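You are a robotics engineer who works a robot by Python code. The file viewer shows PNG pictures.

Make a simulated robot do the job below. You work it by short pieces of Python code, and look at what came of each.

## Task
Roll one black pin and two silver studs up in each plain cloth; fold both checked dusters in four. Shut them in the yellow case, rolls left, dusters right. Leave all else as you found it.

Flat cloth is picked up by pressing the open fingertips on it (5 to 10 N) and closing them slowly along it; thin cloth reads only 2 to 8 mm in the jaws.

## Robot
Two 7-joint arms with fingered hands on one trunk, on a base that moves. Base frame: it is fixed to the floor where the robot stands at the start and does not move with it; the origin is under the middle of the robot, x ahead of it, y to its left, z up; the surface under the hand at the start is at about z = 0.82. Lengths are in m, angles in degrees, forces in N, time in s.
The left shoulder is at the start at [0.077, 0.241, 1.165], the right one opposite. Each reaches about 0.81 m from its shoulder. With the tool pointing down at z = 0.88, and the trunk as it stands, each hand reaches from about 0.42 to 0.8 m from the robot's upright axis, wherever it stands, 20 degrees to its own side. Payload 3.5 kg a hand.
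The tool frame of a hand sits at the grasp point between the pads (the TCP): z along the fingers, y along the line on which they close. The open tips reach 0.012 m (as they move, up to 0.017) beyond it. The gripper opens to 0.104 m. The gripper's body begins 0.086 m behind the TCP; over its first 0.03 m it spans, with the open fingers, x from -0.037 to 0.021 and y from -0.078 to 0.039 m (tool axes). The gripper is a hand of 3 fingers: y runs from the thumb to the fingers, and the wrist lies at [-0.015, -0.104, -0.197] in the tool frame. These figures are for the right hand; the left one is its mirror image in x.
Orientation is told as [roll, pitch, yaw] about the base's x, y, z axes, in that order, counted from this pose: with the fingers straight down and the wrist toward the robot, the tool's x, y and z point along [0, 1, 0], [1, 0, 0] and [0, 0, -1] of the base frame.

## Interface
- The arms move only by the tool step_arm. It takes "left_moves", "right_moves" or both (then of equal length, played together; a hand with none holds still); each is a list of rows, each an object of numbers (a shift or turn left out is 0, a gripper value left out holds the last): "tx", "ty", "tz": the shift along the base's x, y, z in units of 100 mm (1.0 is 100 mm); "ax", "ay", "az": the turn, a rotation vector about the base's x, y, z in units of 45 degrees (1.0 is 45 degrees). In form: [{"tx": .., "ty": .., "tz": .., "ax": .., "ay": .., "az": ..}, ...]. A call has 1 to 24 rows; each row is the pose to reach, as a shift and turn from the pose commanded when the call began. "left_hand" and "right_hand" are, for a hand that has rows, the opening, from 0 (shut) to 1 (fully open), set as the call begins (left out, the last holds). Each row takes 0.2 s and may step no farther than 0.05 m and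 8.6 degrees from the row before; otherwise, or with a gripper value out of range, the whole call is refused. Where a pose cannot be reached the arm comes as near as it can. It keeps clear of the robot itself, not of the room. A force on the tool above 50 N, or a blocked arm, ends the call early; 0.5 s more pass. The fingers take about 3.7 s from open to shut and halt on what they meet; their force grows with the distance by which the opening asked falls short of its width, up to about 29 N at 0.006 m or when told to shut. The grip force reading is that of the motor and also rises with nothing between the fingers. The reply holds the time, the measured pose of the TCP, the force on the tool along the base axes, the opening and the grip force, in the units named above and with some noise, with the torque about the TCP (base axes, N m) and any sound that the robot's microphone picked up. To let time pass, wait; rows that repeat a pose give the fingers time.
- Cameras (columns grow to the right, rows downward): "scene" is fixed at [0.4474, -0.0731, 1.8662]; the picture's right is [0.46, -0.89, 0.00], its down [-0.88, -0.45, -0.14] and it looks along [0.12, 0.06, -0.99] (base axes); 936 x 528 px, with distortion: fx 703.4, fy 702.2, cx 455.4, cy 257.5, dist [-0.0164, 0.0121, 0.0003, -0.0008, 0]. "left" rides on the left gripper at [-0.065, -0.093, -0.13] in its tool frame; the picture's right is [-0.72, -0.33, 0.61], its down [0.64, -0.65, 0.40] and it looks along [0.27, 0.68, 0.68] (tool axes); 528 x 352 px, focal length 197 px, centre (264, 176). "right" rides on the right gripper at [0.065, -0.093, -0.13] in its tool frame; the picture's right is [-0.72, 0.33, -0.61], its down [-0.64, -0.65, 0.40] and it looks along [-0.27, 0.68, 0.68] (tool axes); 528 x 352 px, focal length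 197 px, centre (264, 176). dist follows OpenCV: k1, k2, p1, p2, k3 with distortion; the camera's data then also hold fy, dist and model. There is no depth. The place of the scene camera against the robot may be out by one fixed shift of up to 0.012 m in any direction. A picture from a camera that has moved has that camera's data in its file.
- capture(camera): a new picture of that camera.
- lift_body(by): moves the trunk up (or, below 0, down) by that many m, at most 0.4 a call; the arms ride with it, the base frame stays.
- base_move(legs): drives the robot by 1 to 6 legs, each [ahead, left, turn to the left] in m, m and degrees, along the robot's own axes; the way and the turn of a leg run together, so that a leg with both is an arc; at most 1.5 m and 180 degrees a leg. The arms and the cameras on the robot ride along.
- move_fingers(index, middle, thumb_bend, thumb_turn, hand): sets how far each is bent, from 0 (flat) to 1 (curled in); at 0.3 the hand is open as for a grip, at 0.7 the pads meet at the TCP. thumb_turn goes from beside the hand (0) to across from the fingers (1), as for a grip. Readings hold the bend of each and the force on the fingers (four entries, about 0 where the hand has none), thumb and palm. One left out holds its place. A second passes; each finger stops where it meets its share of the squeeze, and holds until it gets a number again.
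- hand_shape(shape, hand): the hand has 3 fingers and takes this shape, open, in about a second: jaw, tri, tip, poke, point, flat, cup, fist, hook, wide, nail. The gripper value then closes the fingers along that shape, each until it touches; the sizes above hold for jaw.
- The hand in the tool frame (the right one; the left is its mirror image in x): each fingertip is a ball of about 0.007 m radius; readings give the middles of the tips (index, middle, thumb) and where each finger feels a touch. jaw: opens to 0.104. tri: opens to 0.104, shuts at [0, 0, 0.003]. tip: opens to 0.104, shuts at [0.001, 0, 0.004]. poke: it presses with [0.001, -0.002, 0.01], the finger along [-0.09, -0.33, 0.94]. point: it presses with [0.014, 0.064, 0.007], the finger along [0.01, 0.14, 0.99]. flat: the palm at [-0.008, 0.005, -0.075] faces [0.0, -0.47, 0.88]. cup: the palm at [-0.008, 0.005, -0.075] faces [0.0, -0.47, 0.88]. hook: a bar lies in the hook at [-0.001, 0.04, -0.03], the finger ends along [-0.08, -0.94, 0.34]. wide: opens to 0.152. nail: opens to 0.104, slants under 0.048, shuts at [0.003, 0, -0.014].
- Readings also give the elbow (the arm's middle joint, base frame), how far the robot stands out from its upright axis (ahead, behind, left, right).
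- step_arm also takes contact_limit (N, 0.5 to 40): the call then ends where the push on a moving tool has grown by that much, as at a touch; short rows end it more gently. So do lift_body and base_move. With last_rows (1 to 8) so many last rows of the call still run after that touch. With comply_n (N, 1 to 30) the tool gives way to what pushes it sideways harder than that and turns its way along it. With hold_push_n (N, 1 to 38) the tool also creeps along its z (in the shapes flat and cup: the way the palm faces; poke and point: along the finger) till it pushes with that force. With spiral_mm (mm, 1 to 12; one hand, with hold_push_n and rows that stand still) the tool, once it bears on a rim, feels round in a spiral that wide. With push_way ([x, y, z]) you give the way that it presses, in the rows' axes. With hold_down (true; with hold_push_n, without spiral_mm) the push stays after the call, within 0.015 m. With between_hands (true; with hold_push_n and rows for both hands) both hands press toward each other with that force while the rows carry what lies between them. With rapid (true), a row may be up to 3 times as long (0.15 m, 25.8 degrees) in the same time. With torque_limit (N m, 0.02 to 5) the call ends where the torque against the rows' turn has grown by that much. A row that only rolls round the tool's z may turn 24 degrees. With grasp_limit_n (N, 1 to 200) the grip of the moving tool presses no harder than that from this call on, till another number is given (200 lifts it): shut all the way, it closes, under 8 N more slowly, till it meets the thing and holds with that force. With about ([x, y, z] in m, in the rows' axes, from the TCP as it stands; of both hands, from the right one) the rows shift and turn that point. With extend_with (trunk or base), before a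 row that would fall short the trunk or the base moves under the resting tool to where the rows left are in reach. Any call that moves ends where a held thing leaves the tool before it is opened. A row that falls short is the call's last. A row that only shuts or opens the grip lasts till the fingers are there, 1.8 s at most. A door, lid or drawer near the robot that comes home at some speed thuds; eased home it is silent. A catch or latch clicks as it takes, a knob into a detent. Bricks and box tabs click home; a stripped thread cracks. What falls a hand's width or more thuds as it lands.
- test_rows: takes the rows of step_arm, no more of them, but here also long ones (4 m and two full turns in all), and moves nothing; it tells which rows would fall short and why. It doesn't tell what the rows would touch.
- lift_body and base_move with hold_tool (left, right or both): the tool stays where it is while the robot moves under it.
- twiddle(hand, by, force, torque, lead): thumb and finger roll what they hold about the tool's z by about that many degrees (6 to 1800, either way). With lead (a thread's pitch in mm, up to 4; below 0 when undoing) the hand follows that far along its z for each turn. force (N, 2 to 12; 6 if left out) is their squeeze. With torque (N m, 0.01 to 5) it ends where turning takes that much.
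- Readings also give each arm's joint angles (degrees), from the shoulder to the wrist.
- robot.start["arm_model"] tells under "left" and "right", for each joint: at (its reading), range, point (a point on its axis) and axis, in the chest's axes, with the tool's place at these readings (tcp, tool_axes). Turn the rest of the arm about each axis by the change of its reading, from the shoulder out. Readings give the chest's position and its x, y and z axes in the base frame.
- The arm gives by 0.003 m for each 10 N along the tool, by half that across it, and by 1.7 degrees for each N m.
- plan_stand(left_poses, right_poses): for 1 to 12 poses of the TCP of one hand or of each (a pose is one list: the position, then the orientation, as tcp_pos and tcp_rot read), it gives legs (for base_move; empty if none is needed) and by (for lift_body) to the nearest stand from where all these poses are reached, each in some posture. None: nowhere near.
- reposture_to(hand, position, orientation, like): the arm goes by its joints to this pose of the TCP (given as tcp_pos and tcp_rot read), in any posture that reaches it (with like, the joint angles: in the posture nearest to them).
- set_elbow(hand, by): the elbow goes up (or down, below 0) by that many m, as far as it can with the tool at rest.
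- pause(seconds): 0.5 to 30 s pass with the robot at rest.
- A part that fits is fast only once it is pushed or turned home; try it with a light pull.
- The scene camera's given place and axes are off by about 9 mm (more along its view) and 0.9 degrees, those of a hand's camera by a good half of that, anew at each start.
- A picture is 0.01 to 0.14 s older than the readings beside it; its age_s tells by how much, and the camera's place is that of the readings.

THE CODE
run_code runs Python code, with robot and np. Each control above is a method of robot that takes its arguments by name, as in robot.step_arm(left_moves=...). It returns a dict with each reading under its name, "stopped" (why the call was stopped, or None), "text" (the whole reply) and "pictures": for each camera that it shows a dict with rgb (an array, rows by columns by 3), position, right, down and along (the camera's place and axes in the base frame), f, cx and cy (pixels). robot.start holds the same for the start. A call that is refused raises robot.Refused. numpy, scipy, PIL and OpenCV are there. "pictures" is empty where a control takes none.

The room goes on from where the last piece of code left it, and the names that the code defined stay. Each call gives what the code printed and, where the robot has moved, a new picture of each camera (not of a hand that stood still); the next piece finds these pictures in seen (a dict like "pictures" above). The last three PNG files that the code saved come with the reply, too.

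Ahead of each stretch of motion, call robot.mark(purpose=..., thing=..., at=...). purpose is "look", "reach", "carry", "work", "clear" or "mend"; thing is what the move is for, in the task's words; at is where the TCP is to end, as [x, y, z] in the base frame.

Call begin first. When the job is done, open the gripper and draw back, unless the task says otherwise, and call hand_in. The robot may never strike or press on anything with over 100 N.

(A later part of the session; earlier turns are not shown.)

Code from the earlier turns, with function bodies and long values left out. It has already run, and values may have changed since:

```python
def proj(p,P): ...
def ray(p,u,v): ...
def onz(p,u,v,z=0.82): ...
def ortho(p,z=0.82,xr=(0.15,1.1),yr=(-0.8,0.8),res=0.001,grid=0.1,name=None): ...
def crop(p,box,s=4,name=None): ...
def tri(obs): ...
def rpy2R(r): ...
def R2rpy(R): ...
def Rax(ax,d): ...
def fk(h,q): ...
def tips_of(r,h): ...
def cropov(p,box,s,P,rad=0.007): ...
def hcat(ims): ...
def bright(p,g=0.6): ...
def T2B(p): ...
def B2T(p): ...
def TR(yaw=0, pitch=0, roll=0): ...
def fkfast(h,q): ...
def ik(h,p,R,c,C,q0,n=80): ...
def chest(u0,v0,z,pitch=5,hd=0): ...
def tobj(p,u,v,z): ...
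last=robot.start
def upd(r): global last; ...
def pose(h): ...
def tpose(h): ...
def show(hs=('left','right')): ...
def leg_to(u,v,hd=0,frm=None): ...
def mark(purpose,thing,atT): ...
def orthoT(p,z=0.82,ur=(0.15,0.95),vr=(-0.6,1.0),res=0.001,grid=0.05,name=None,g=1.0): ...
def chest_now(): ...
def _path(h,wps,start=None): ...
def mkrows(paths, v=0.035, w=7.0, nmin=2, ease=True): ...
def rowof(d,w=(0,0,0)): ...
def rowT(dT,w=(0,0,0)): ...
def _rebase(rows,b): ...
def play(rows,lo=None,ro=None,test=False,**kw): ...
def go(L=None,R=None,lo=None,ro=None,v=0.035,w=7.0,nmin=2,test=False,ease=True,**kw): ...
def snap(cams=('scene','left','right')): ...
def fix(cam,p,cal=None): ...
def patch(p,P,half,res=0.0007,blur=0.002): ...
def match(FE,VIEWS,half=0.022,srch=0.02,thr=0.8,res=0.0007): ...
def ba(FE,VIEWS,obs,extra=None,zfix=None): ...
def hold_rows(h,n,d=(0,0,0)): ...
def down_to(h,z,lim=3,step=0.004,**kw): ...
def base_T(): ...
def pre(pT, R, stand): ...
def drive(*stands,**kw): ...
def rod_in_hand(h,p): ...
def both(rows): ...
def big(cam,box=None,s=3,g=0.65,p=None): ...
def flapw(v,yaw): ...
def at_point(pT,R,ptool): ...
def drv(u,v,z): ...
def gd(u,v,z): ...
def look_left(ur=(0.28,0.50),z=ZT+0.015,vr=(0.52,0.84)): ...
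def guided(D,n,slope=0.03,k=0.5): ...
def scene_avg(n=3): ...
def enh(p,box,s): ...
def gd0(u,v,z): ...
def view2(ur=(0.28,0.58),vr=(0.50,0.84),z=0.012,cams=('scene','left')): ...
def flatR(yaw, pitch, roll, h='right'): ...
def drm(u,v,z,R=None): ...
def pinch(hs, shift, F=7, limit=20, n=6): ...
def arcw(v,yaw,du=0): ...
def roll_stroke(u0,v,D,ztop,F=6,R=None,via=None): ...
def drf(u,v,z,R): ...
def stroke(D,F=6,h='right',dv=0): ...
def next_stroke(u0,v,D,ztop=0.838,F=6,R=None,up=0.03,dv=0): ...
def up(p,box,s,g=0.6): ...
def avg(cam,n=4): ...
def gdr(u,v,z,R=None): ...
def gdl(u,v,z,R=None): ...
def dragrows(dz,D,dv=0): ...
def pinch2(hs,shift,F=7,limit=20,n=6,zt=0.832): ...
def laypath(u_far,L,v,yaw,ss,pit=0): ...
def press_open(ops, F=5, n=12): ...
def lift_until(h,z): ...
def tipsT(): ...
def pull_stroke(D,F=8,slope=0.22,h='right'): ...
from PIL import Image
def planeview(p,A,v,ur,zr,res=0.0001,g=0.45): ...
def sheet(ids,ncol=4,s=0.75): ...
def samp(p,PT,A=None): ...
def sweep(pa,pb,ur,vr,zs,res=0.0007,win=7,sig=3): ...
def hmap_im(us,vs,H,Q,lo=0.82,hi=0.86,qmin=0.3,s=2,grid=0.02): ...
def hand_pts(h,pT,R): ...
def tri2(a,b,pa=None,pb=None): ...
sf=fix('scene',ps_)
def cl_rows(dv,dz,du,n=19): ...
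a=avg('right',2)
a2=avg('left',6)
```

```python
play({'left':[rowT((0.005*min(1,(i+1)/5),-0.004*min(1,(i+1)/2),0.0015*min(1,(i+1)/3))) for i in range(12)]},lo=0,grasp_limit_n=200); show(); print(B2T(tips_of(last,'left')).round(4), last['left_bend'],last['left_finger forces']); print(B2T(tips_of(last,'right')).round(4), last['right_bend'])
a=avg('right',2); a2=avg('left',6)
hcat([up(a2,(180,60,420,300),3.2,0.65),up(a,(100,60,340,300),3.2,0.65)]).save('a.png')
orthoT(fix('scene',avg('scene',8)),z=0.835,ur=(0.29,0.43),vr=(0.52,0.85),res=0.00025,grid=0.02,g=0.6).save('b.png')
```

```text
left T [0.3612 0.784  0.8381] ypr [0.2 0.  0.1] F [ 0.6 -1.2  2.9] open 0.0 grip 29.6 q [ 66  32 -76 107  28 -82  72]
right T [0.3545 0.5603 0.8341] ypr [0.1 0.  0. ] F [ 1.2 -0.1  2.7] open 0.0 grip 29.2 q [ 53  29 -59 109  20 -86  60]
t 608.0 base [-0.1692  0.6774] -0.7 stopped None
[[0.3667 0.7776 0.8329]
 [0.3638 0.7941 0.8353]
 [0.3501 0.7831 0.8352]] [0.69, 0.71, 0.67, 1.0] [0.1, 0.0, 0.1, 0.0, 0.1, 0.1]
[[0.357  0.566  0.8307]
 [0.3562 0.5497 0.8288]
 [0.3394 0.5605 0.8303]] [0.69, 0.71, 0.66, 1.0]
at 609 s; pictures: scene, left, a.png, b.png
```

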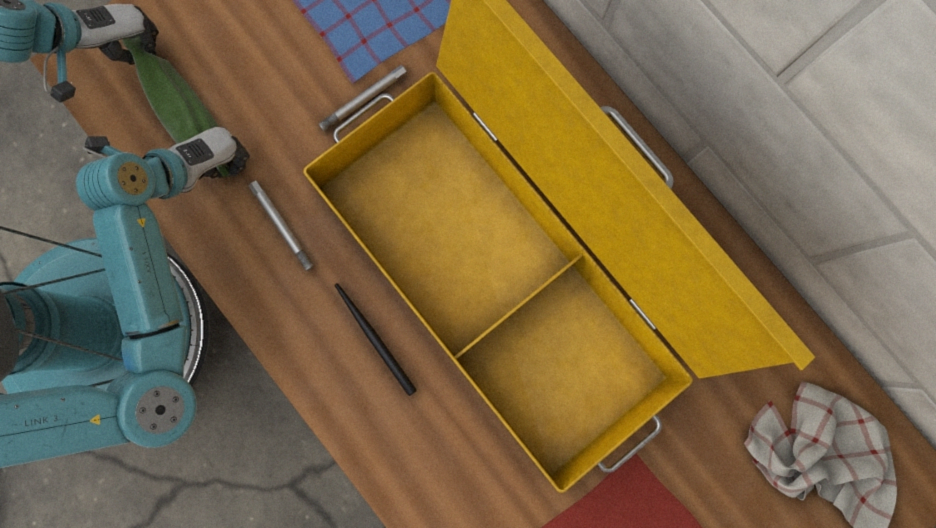

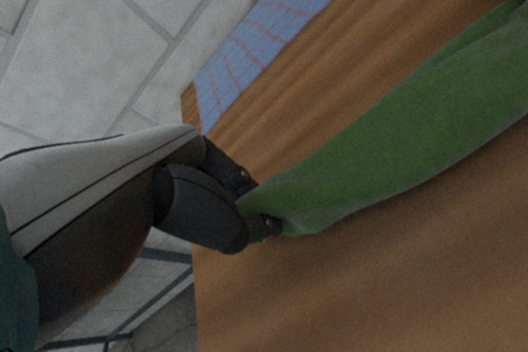

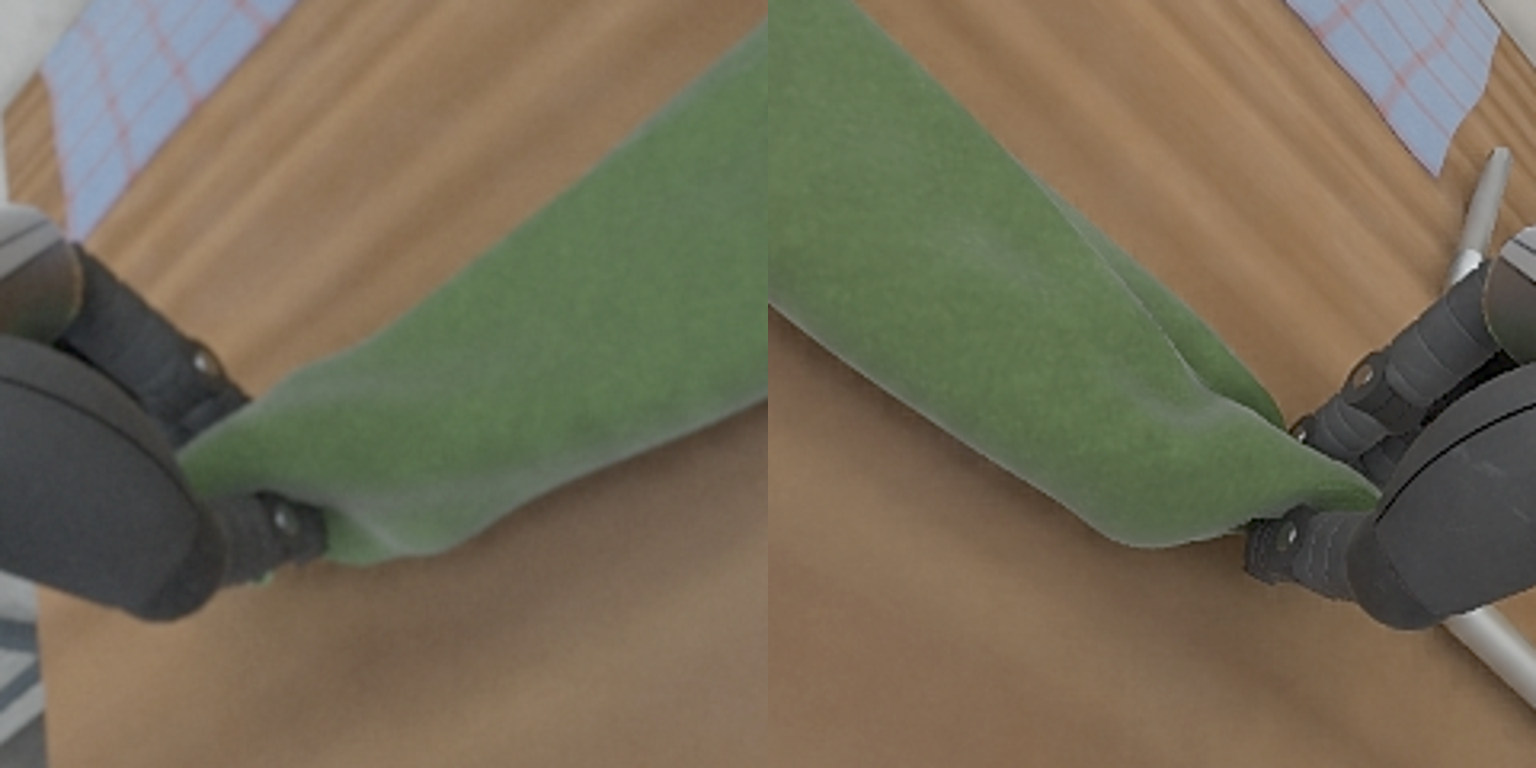

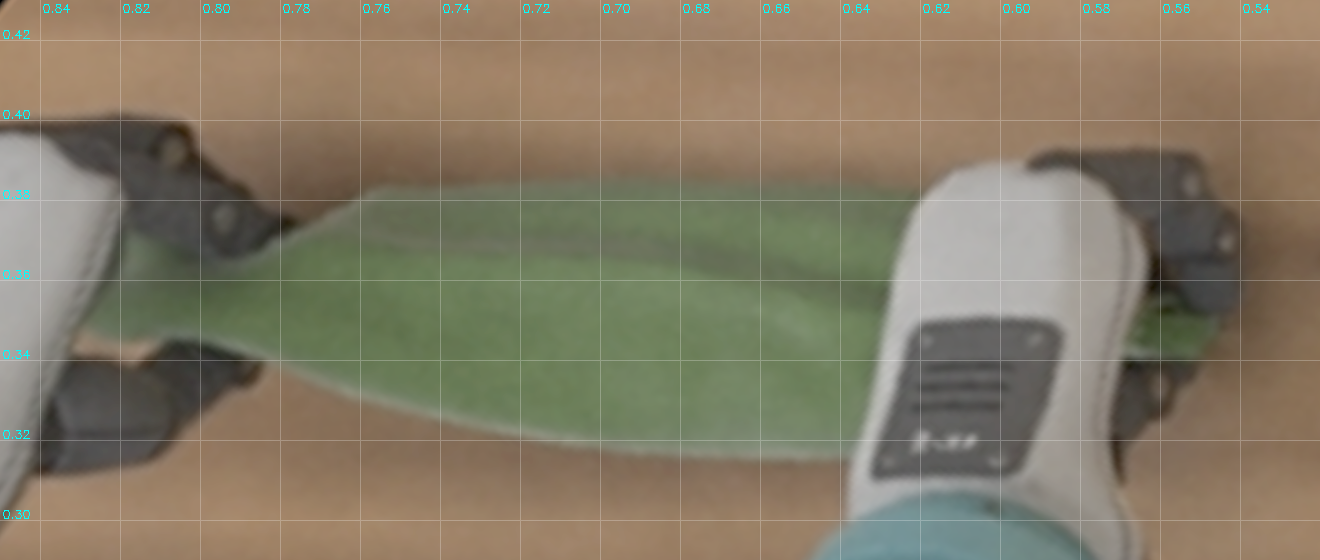

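```python
mark('carry','green roll',(0.595,0.282,0.86))
go(L=[((0.359,0.780,0.855),TR(0,0)),((0.358,0.776,0.876),TR(0,0))],R=[((0.356,0.564,0.853),TR(0,0)),((0.358,0.568,0.875),TR(0,0))],v=0.007,nmin=6); show(); print(B2T(tips_of(last,'left')).round(4), last['left_bend']); print(B2T(tips_of(last,'right')).round(4), last['right_bend'])
a=avg('right',2); a2=avg('left',6)
hcat([up(a2,(180,0,528,352),2.2,0.65),up(a,(0,0,348,352),2.2,0.65)]).save('a.png')
orthoT(fix('scene',avg('scene',8)),z=0.85,ur=(0.29,0.43),vr=(0.52,0.85),res=0.00025,grid=0.02,g=0.6).save('b.png')
```

```text
left T [0.3577 0.7769 0.875 ] ypr [-0.2  0.   0.3] F [ 0.8  0.8 -2.9] open 0.0 grip 28.7 q [ 70  31 -73 110  31 -88  71]
right T [0.3577 0.5676 0.8741] ypr [ 0.2  0.  -0.2] F [-0.1 -0.6 -4.8] open 0.0 grip 28.4 q [ 56  27 -57 111  24 -93  59]
t 611.1 base [-0.1692  0.6774] -0.7 stopped None
[[0.362  0.7701 0.8703]
 [0.3592 0.7848 0.8726]
 [0.3461 0.7743 0.8721]] [0.69, 0.71, 0.68, 1.0]
[[0.3602 0.5733 0.8707]
 [0.3595 0.5569 0.8688]
 [0.3426 0.5677 0.8703]] [0.7, 0.71, 0.66, 1.0]
at 611 s; pictures: scene, right, left, a.png, b.png
```

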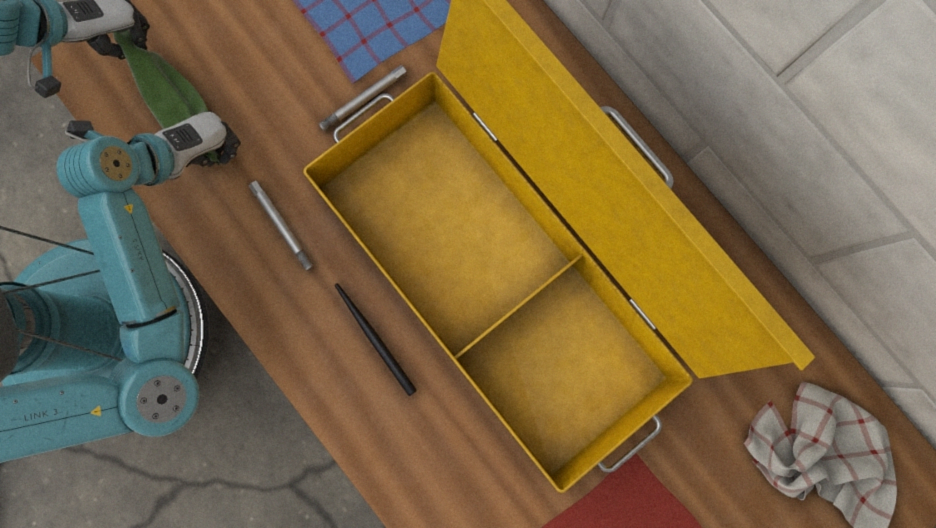

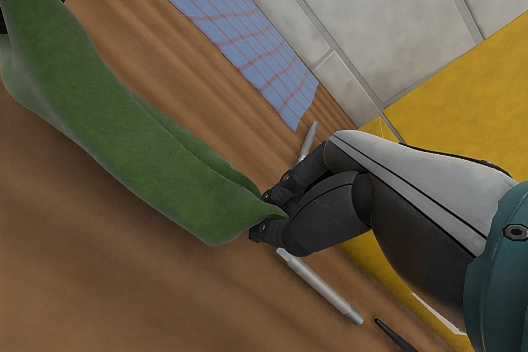

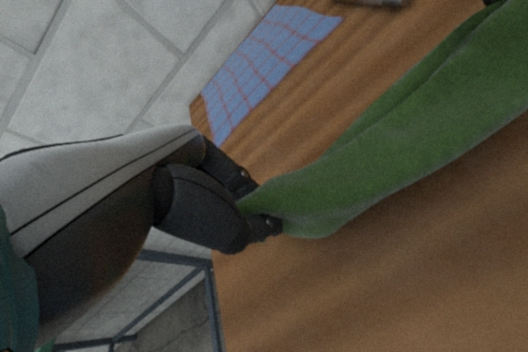

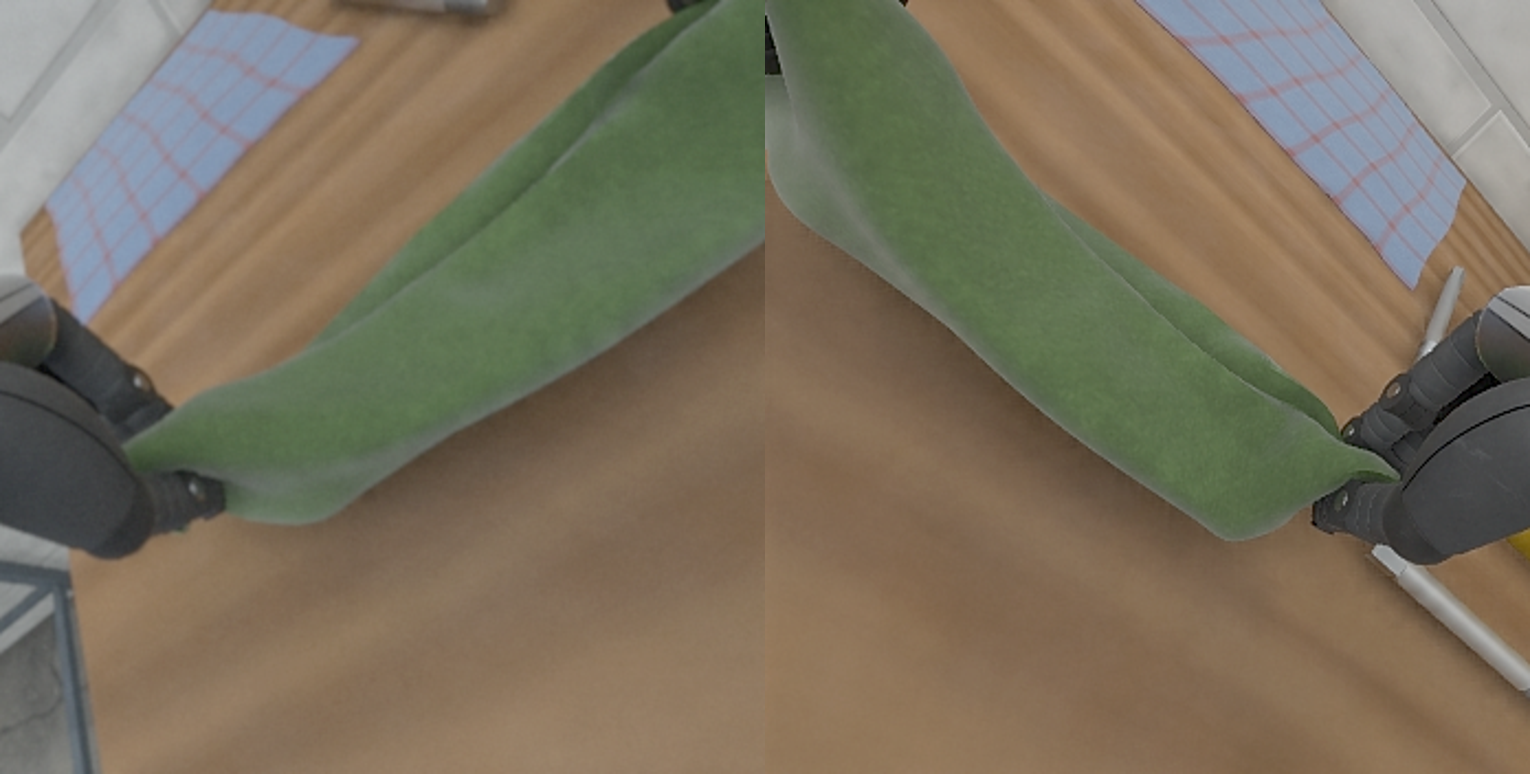

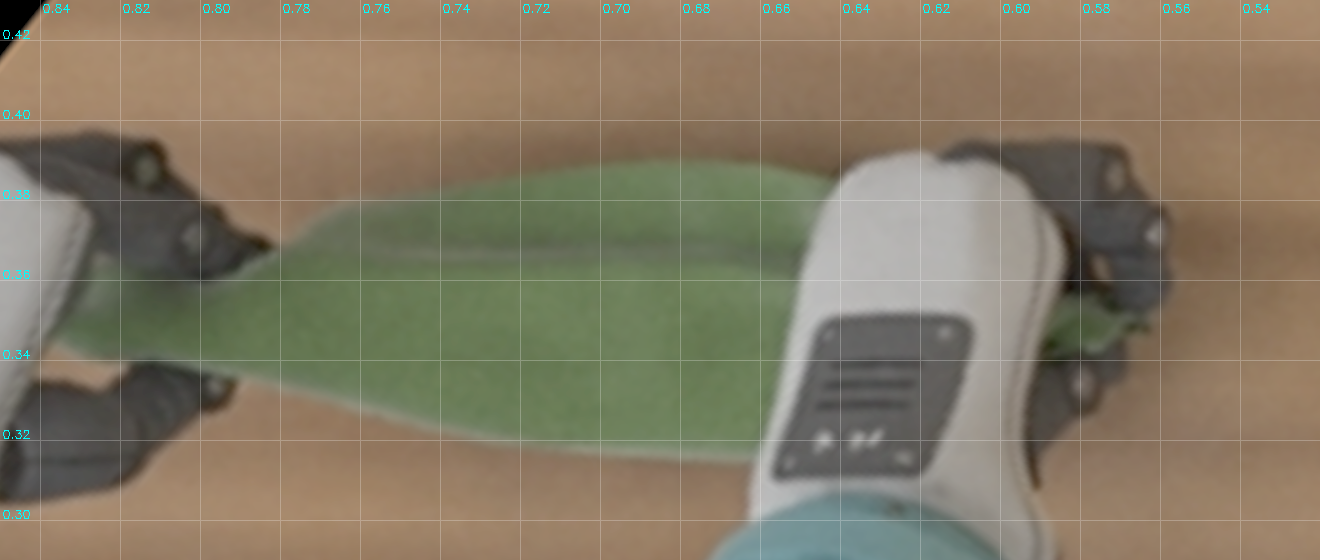

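```python
go(L=[((0.365,0.777,0.93),TR(0,0))],R=[((0.365,0.568,0.929),TR(0,0))],v=0.014,nmin=5); show()
b=avg('right',2); b2=avg('left',6)
def dif(a,b,box): 
    A=np.array(up(a,box,2.5,0.65)).astype(float); B=np.array(up(b,box,2.5,0.65)).astype(float); return Image.fromarray(((A+B)/2).astype(np.uint8))
hcat([dif(a2,b2,(200,0,528,300)),dif(a,b,(0,0,328,300))]).save('a.png')
# reach test for the placing, from the stand (-0.04,0.285,0)
st=(-0.04,0.285,0)
for z,u in ((1.01,0.50),(1.01,0.595),(0.85,0.595)):
    pl_=pre((u,0.282+0.1045,z),TR(0,0),st); pr_=pre((u,0.282-0.1045,z),TR(0,0),st)
    go(L=[pl_],R=[pr_],test=True)
```

```text
left T [0.3652 0.7768 0.9298] ypr [-0.2 -0.1 -0.3] F [-0.3  0.4 -2.5] open 0.0 grip 29.5 q [ 75  31 -69 111  38 -92  70]
right T [0.3652 0.5679 0.9283] ypr [-0.3 -0.3  0. ] F [-0.  -0.7 -4.9] open 0.0 grip 28.8 q [ 62  26 -53 112  28 -99  57]
t 612.8 base [-0.1692  0.6774] -0.7 stopped None
4 rows: every row is in reach
left fingertips at the last pose, as now bent (base frame): [[0.651, 0.549, 1.006], [0.656, 0.564, 1.008], [0.639, 0.559, 1.008]]
right fingertips at the last pose, as now bent (base frame): [[0.57, 0.372, 1.006], [0.562, 0.357, 1.005], [0.551, 0.374, 1.006]]
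6 rows: every row is in reach
left fingertips at the last pose, as now bent (base frame): [[0.738, 0.51, 1.006], [0.742, 0.524, 1.008], [0.726, 0.52, 1.008]]
right fingertips at the last pose, as now bent (base frame): [[0.657, 0.333, 1.006], [0.649, 0.318, 1.005], [0.638, 0.335, 1.006]]
6 rows: every row is in reach
left fingertips at the last pose, as now bent (base frame): [[0.738, 0.51, 0.846], [0.742, 0.524, 0.848], [0.726, 0.52, 0.848]]
right fingertips at the last pose, as now bent (base frame): [[0.657, 0.333, 0.846], [0.649, 0.318, 0.845], [0.638, 0.335, 0.846]]
at 613 s; pictures: scene, right, left, a.png
```

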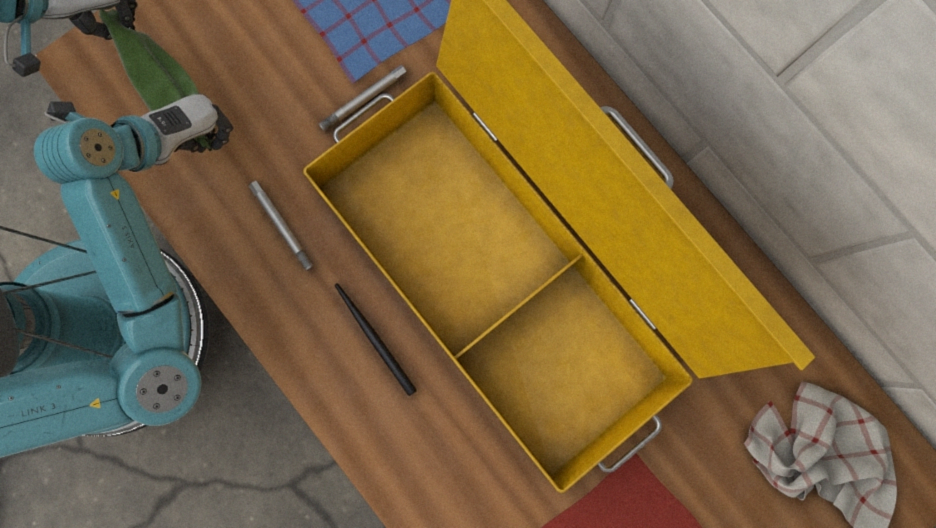

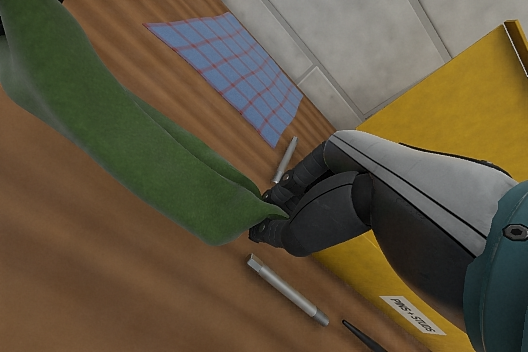

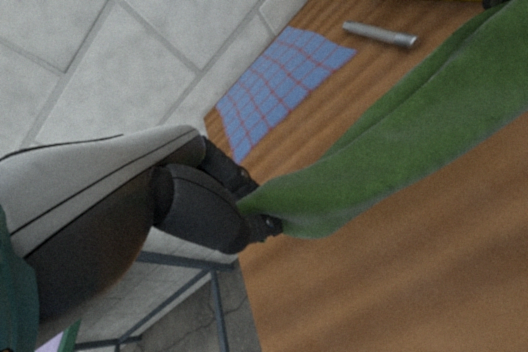

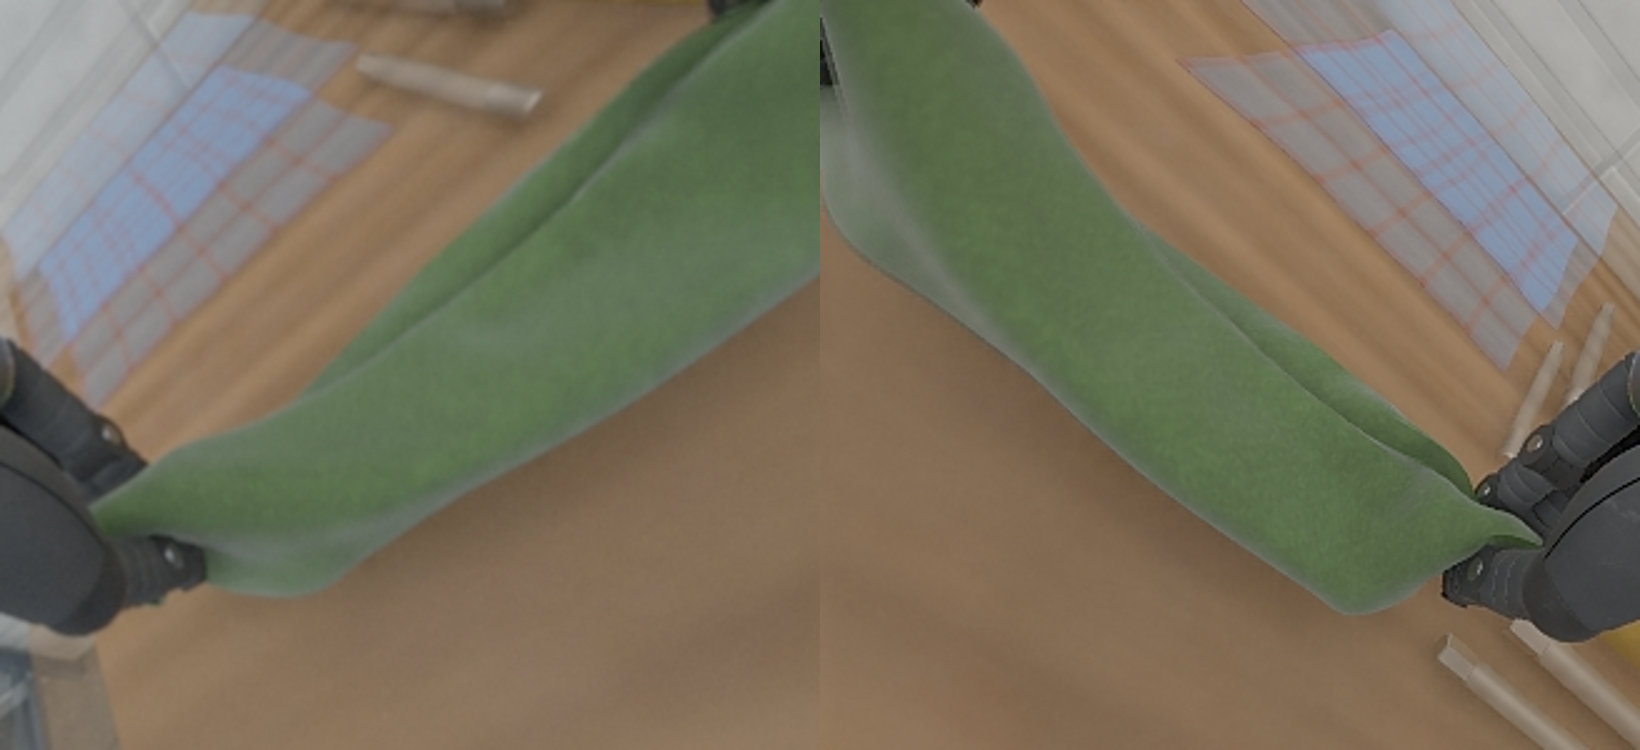

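```python
go(L=[((0.38,0.777,1.005),TR(0,0))],R=[((0.38,0.568,1.004),TR(0,0))],v=0.016,nmin=5)
r=drive((-0.045,0.287,-0.7)); show(); print(r['text'][-300:])
b=avg('right',2); b2=avg('left',4)
hcat([up(b2,(0,0,528,352),1.5,0.65),up(b,(0,0,528,352),1.5,0.65)]).save('a.png')
```

```text
left T [0.5068 0.3863 1.0057] ypr [ 0.1  0.1 -0. ] F [-0.5  1.2 -2.4] open 0.0 grip 29.4 q [ 83  28 -64 108  46 -99  65]
right T [0.5069 0.178  1.0045] ypr [-0.3  0.   0.2] F [-0.1 -1.  -4.1] open 0.0 grip 29.2 q [  72   22  -49  108   35 -106   55]
t 617.4 base [-0.0437  0.289 ] 0.0 stopped None
]
right_elbow: [0.252, -0.166, 1.053]
trunk travel left (down, up): [-0.264, 0.49]
robot x, y, heading: [0.0762, 0.2822, -23.7]
stands out: [0.59, 0.24, 0.43, 0.41]
chest position: [0.1291, 0.2562, 1.1705]
chest axes: [[0.9027, -0.4003, -0.1576], [0.4054, 0.9142, -0.0004], [0.1443, -0.0635, 0.9875]]
at 618 s; pictures: scene, right, left, a.png
```

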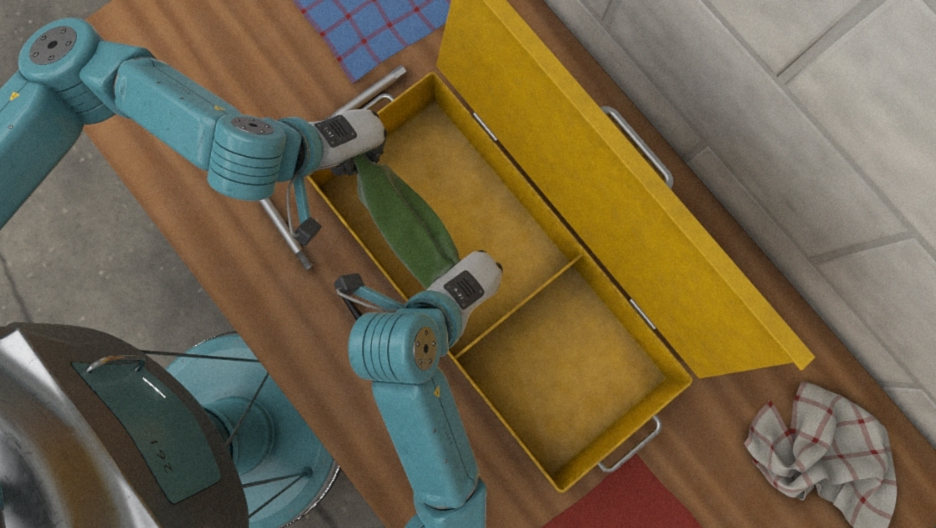

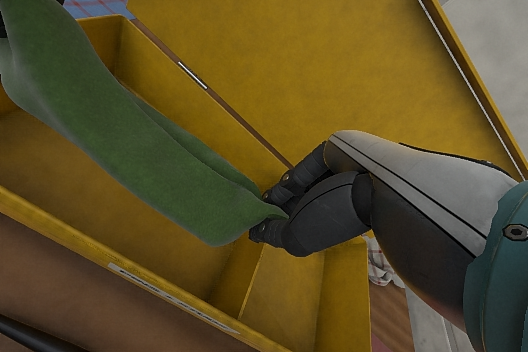

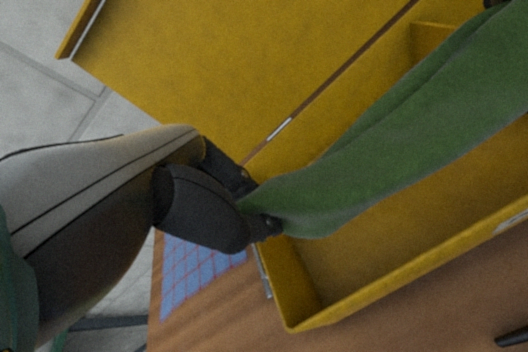

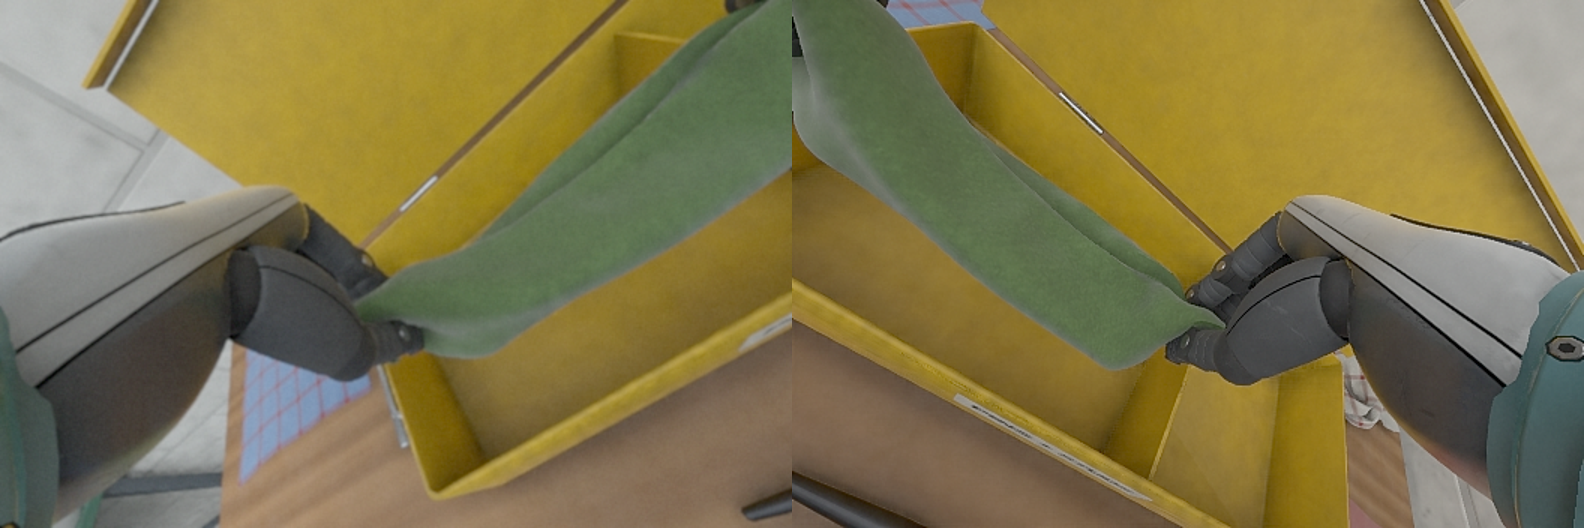

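```python
b=avg('right',4); b2=avg('left',10); bf=fix('right',b); b2f=fix('left',b2)
CASE_L,CASE_R=b2f,bf
def triT(obs):
    P,e=tri(obs); return B2T(P).round(4).tolist(),[x.tolist() for x in e]
def s_px(u,v,z): return tuple(proj(sf,T2B([u,v,z]))[0])
print('hinge L end',triT([(bf,179.5,62),(b2f,267.5,140.5)]),triT([(bf,179.5,62),(b2f,267.5,140.5),(sf,*s_px(0.674,0.361,0.945))]))
print('hinge R end',triT([(bf,207,87.5),(b2f,291,118)]))
print('front-left rim',triT([(b2f,291,332),(sf,*s_px(0.441,0.443,0.945))]))
print('back-left rim',triT([(bf,121,14.5),(sf,*s_px(0.666,0.443,0.945))]))
print('divider back top',triT([(b2f,411,23),(sf,*s_px(0.663,0.116,0.945))]))
hcat([up(b2,(0,0,200,160),4,0.65),up(b,(368,0,528,200),3.2,0.65)]).save('a.png')
up(avg('scene',6),(380,0,860,420),2.4,0.7).save('b.png')
```

```text
hinge L end ([0.6867, 0.3671, 0.9243], [[-0.6, 0.7], [-0.5, -0.6]]) ([0.678, 0.3646, 0.9308], [[-1.4, 0.1], [-0.1, -1.0], [0.3, -0.1]])
hinge R end ([0.6793, 0.3139, 0.9304], [[-0.6, 0.7], [-0.5, -0.7]])
front-left rim ([0.4414, 0.4529, 0.9166], [[0.0, 0.4], [0.2, -0.0]])
back-left rim ([0.6699, 0.448, 0.9299], [[-0.3, -0.2], [0.3, 0.1]])
divider back top ([0.6707, 0.116, 0.9128], [[-0.1, 0.0], [0.0, 0.1]])
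at 618 s; pictures: a.png, b.png
```

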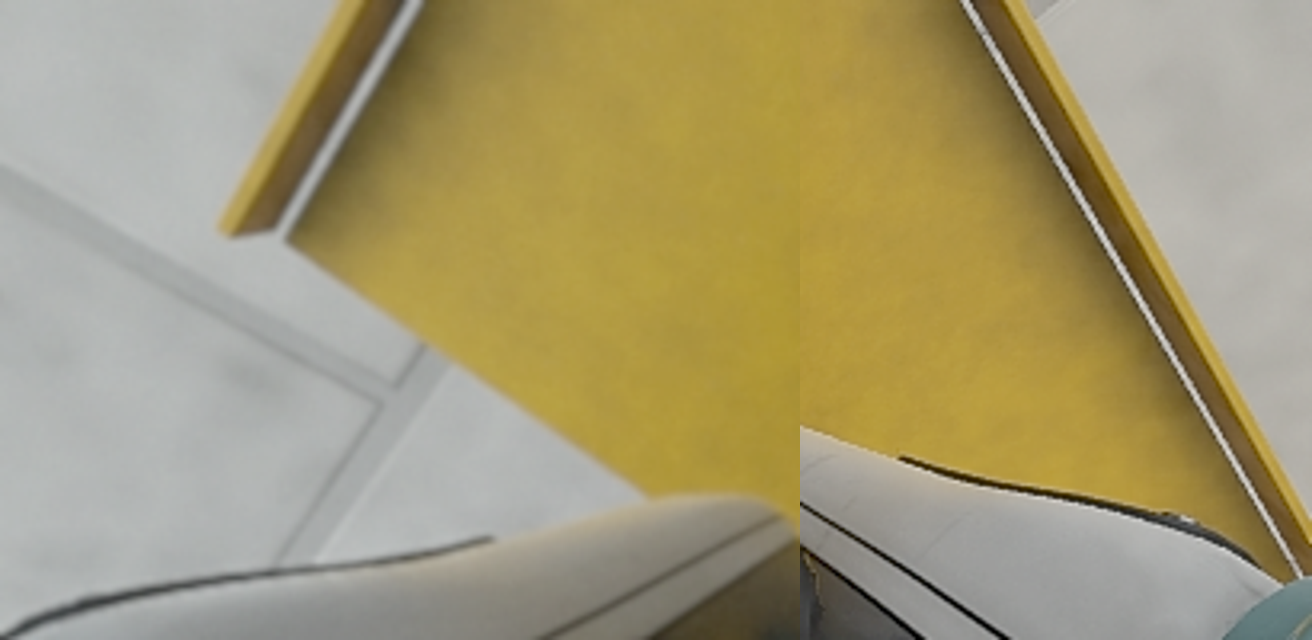

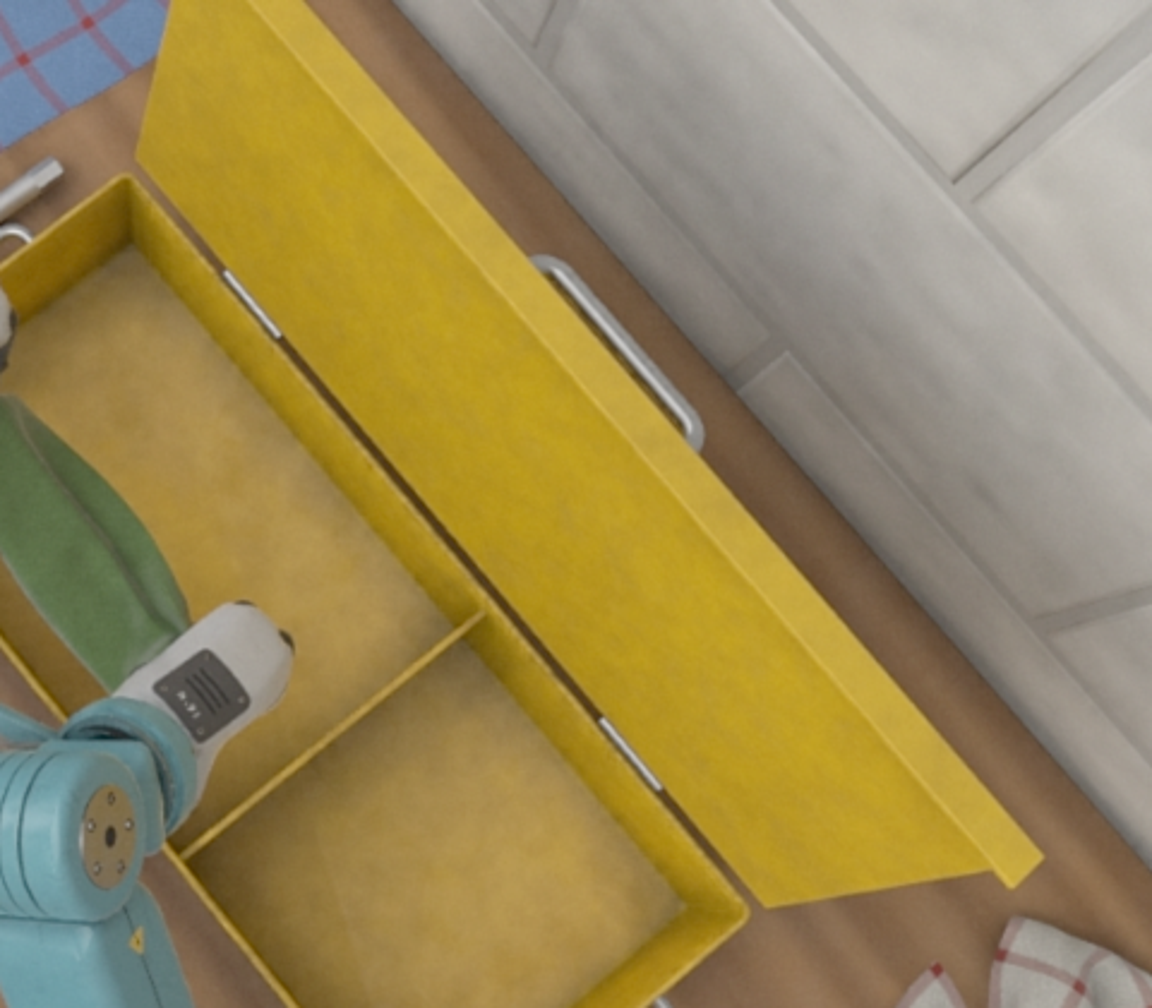

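```python
vc=0.281
go(L=[((0.585,vc+0.1045,0.985),TR(0,0)),((0.607,vc+0.1045,0.93),TR(0,0)),((0.608,vc+0.1045,0.875),TR(0,0))],R=[((0.585,vc-0.1045,0.984),TR(0,0)),((0.607,vc-0.1045,0.929),TR(0,0)),((0.608,vc-0.1045,0.874),TR(0,0))],v=0.02); show()
go(L=[((0.608,vc+0.110,0.845),TR(0,0))],R=[((0.608,vc-0.110,0.843),TR(0,0))],v=0.006,nmin=6); show()
b=avg('right',2); b2=avg('left',4)
hcat([up(b2,(0,0,528,352),1.5,0.65),up(b,(0,0,528,352),1.5,0.65)]).save('a.png')
```

```text
left T [0.6084 0.3857 0.8754] ypr [ 0.1  0.1 -0. ] F [-0.5 -0.9 -2.4] open 0.0 grip 28.7 q [ 75  20 -69  76  36 -73  54]
right T [0.6081 0.1764 0.8738] ypr [0.2 0.1 0.1] F [ 0.  0. -4.] open 0.0 grip 28.7 q [ 67  16 -55  76  27 -77  45]
t 621.2 base [-0.0435  0.2886] 0.0 stopped None
left T [0.6075 0.3902 0.8473] ypr [ 0.1  0.1 -0.1] F [ 1.1 -1.   3. ] open 0.0 grip 28.7 q [ 72  20 -70  74  34 -69  54]
right T [0.6078 0.1707 0.8452] ypr [-0.3  0.1  0.3] F [0.9 0.  1.4] open 0.0 grip 28.6 q [ 64  16 -55  74  26 -73  45]
t 623.1 base [-0.0435  0.2886] 0.0 stopped None
at 623 s; pictures: scene, right, left, a.png
```

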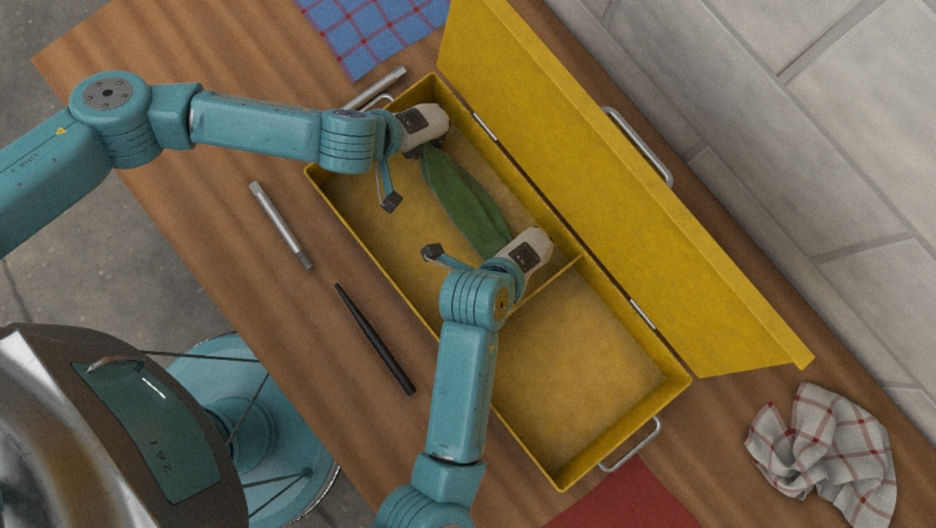

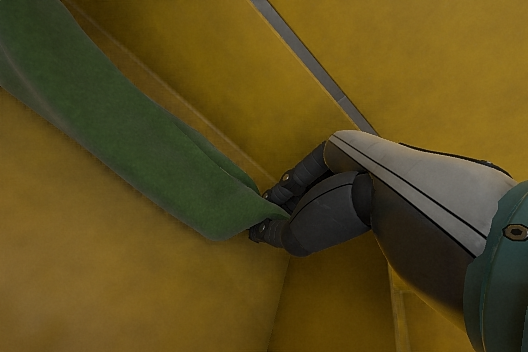

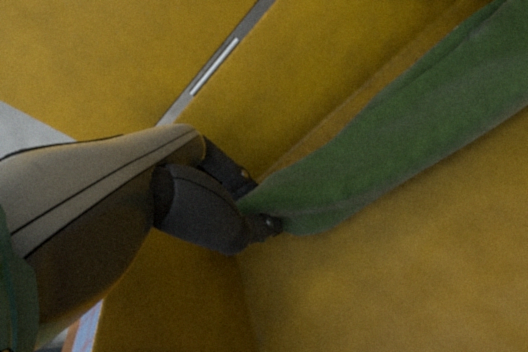

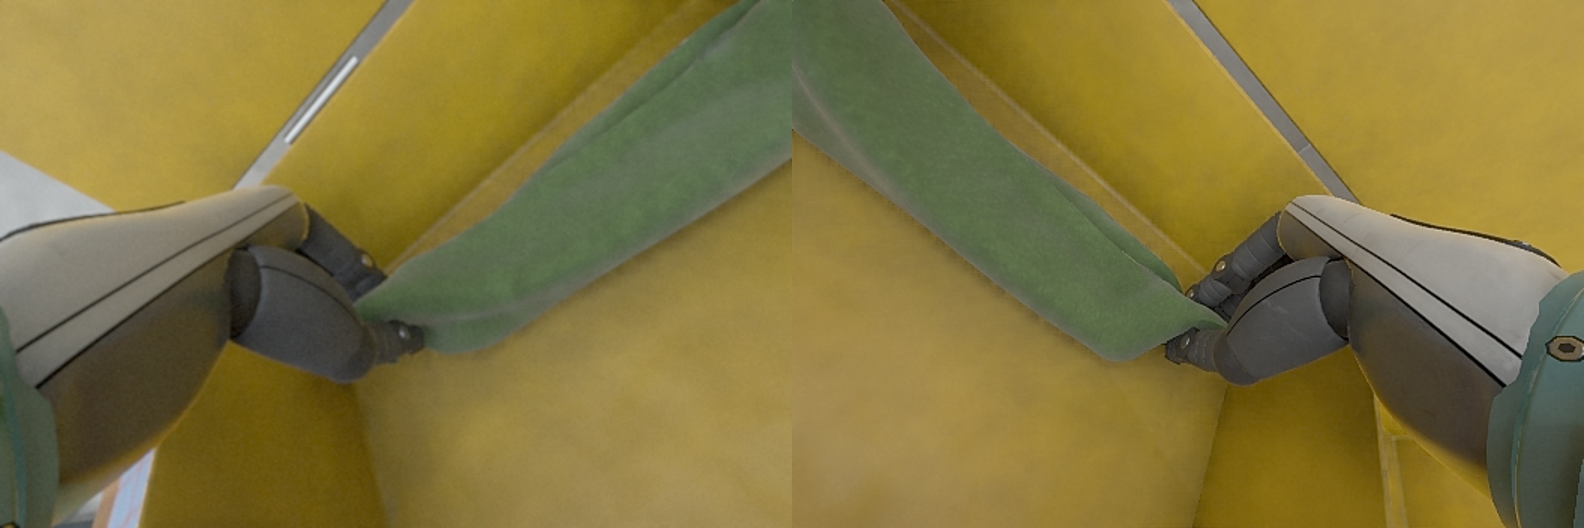

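```python
mark('clear','green roll',(0.56,0.281,0.99))
rows=[rowT(x) for x in ((0,0,0),(0,0,0),(0,0,0.001),(0,0,0.002),(0,0,0.004),(0,0,0.012),(-0.001,0,0.028),(-0.004,0,0.05),(-0.01,0,0.075),(-0.018,0,0.10),(-0.028,0,0.12),(-0.036,0,0.133),(-0.04,0,0.137))]
play(both(rows),lo=0.036,ro=0.036); show()
b=avg('right',3); b2=avg('left',6)
hcat([up(b2,(180,0,528,352),2.2,0.65),up(b,(0,0,348,352),2.2,0.65)]).save('a.png')
orthoT(fix('scene',avg('scene',8)),z=0.845,ur=(0.52,0.69),vr=(0.10,0.46),res=0.00025,grid=0.02,g=0.6).save('b.png')
```

```text
left T [0.5678 0.3906 0.9814] ypr [ 0.1  0.2 -0.1] F [ 0.5 -0.4  1.3] open 0.0378 grip 0.1 q [ 82  24 -64  92  43 -89  56]
right T [0.5683 0.1708 0.98  ] ypr [-0.3 -0.3 -0.1] F [-0.2  0.4 -0.8] open 0.0378 grip 0.0 q [ 73  20 -50  92  33 -95  48]
t 627.9 base [-0.0435  0.2886] 0.0 stopped None
at 628 s; pictures: scene, right, left, a.png, b.png
```

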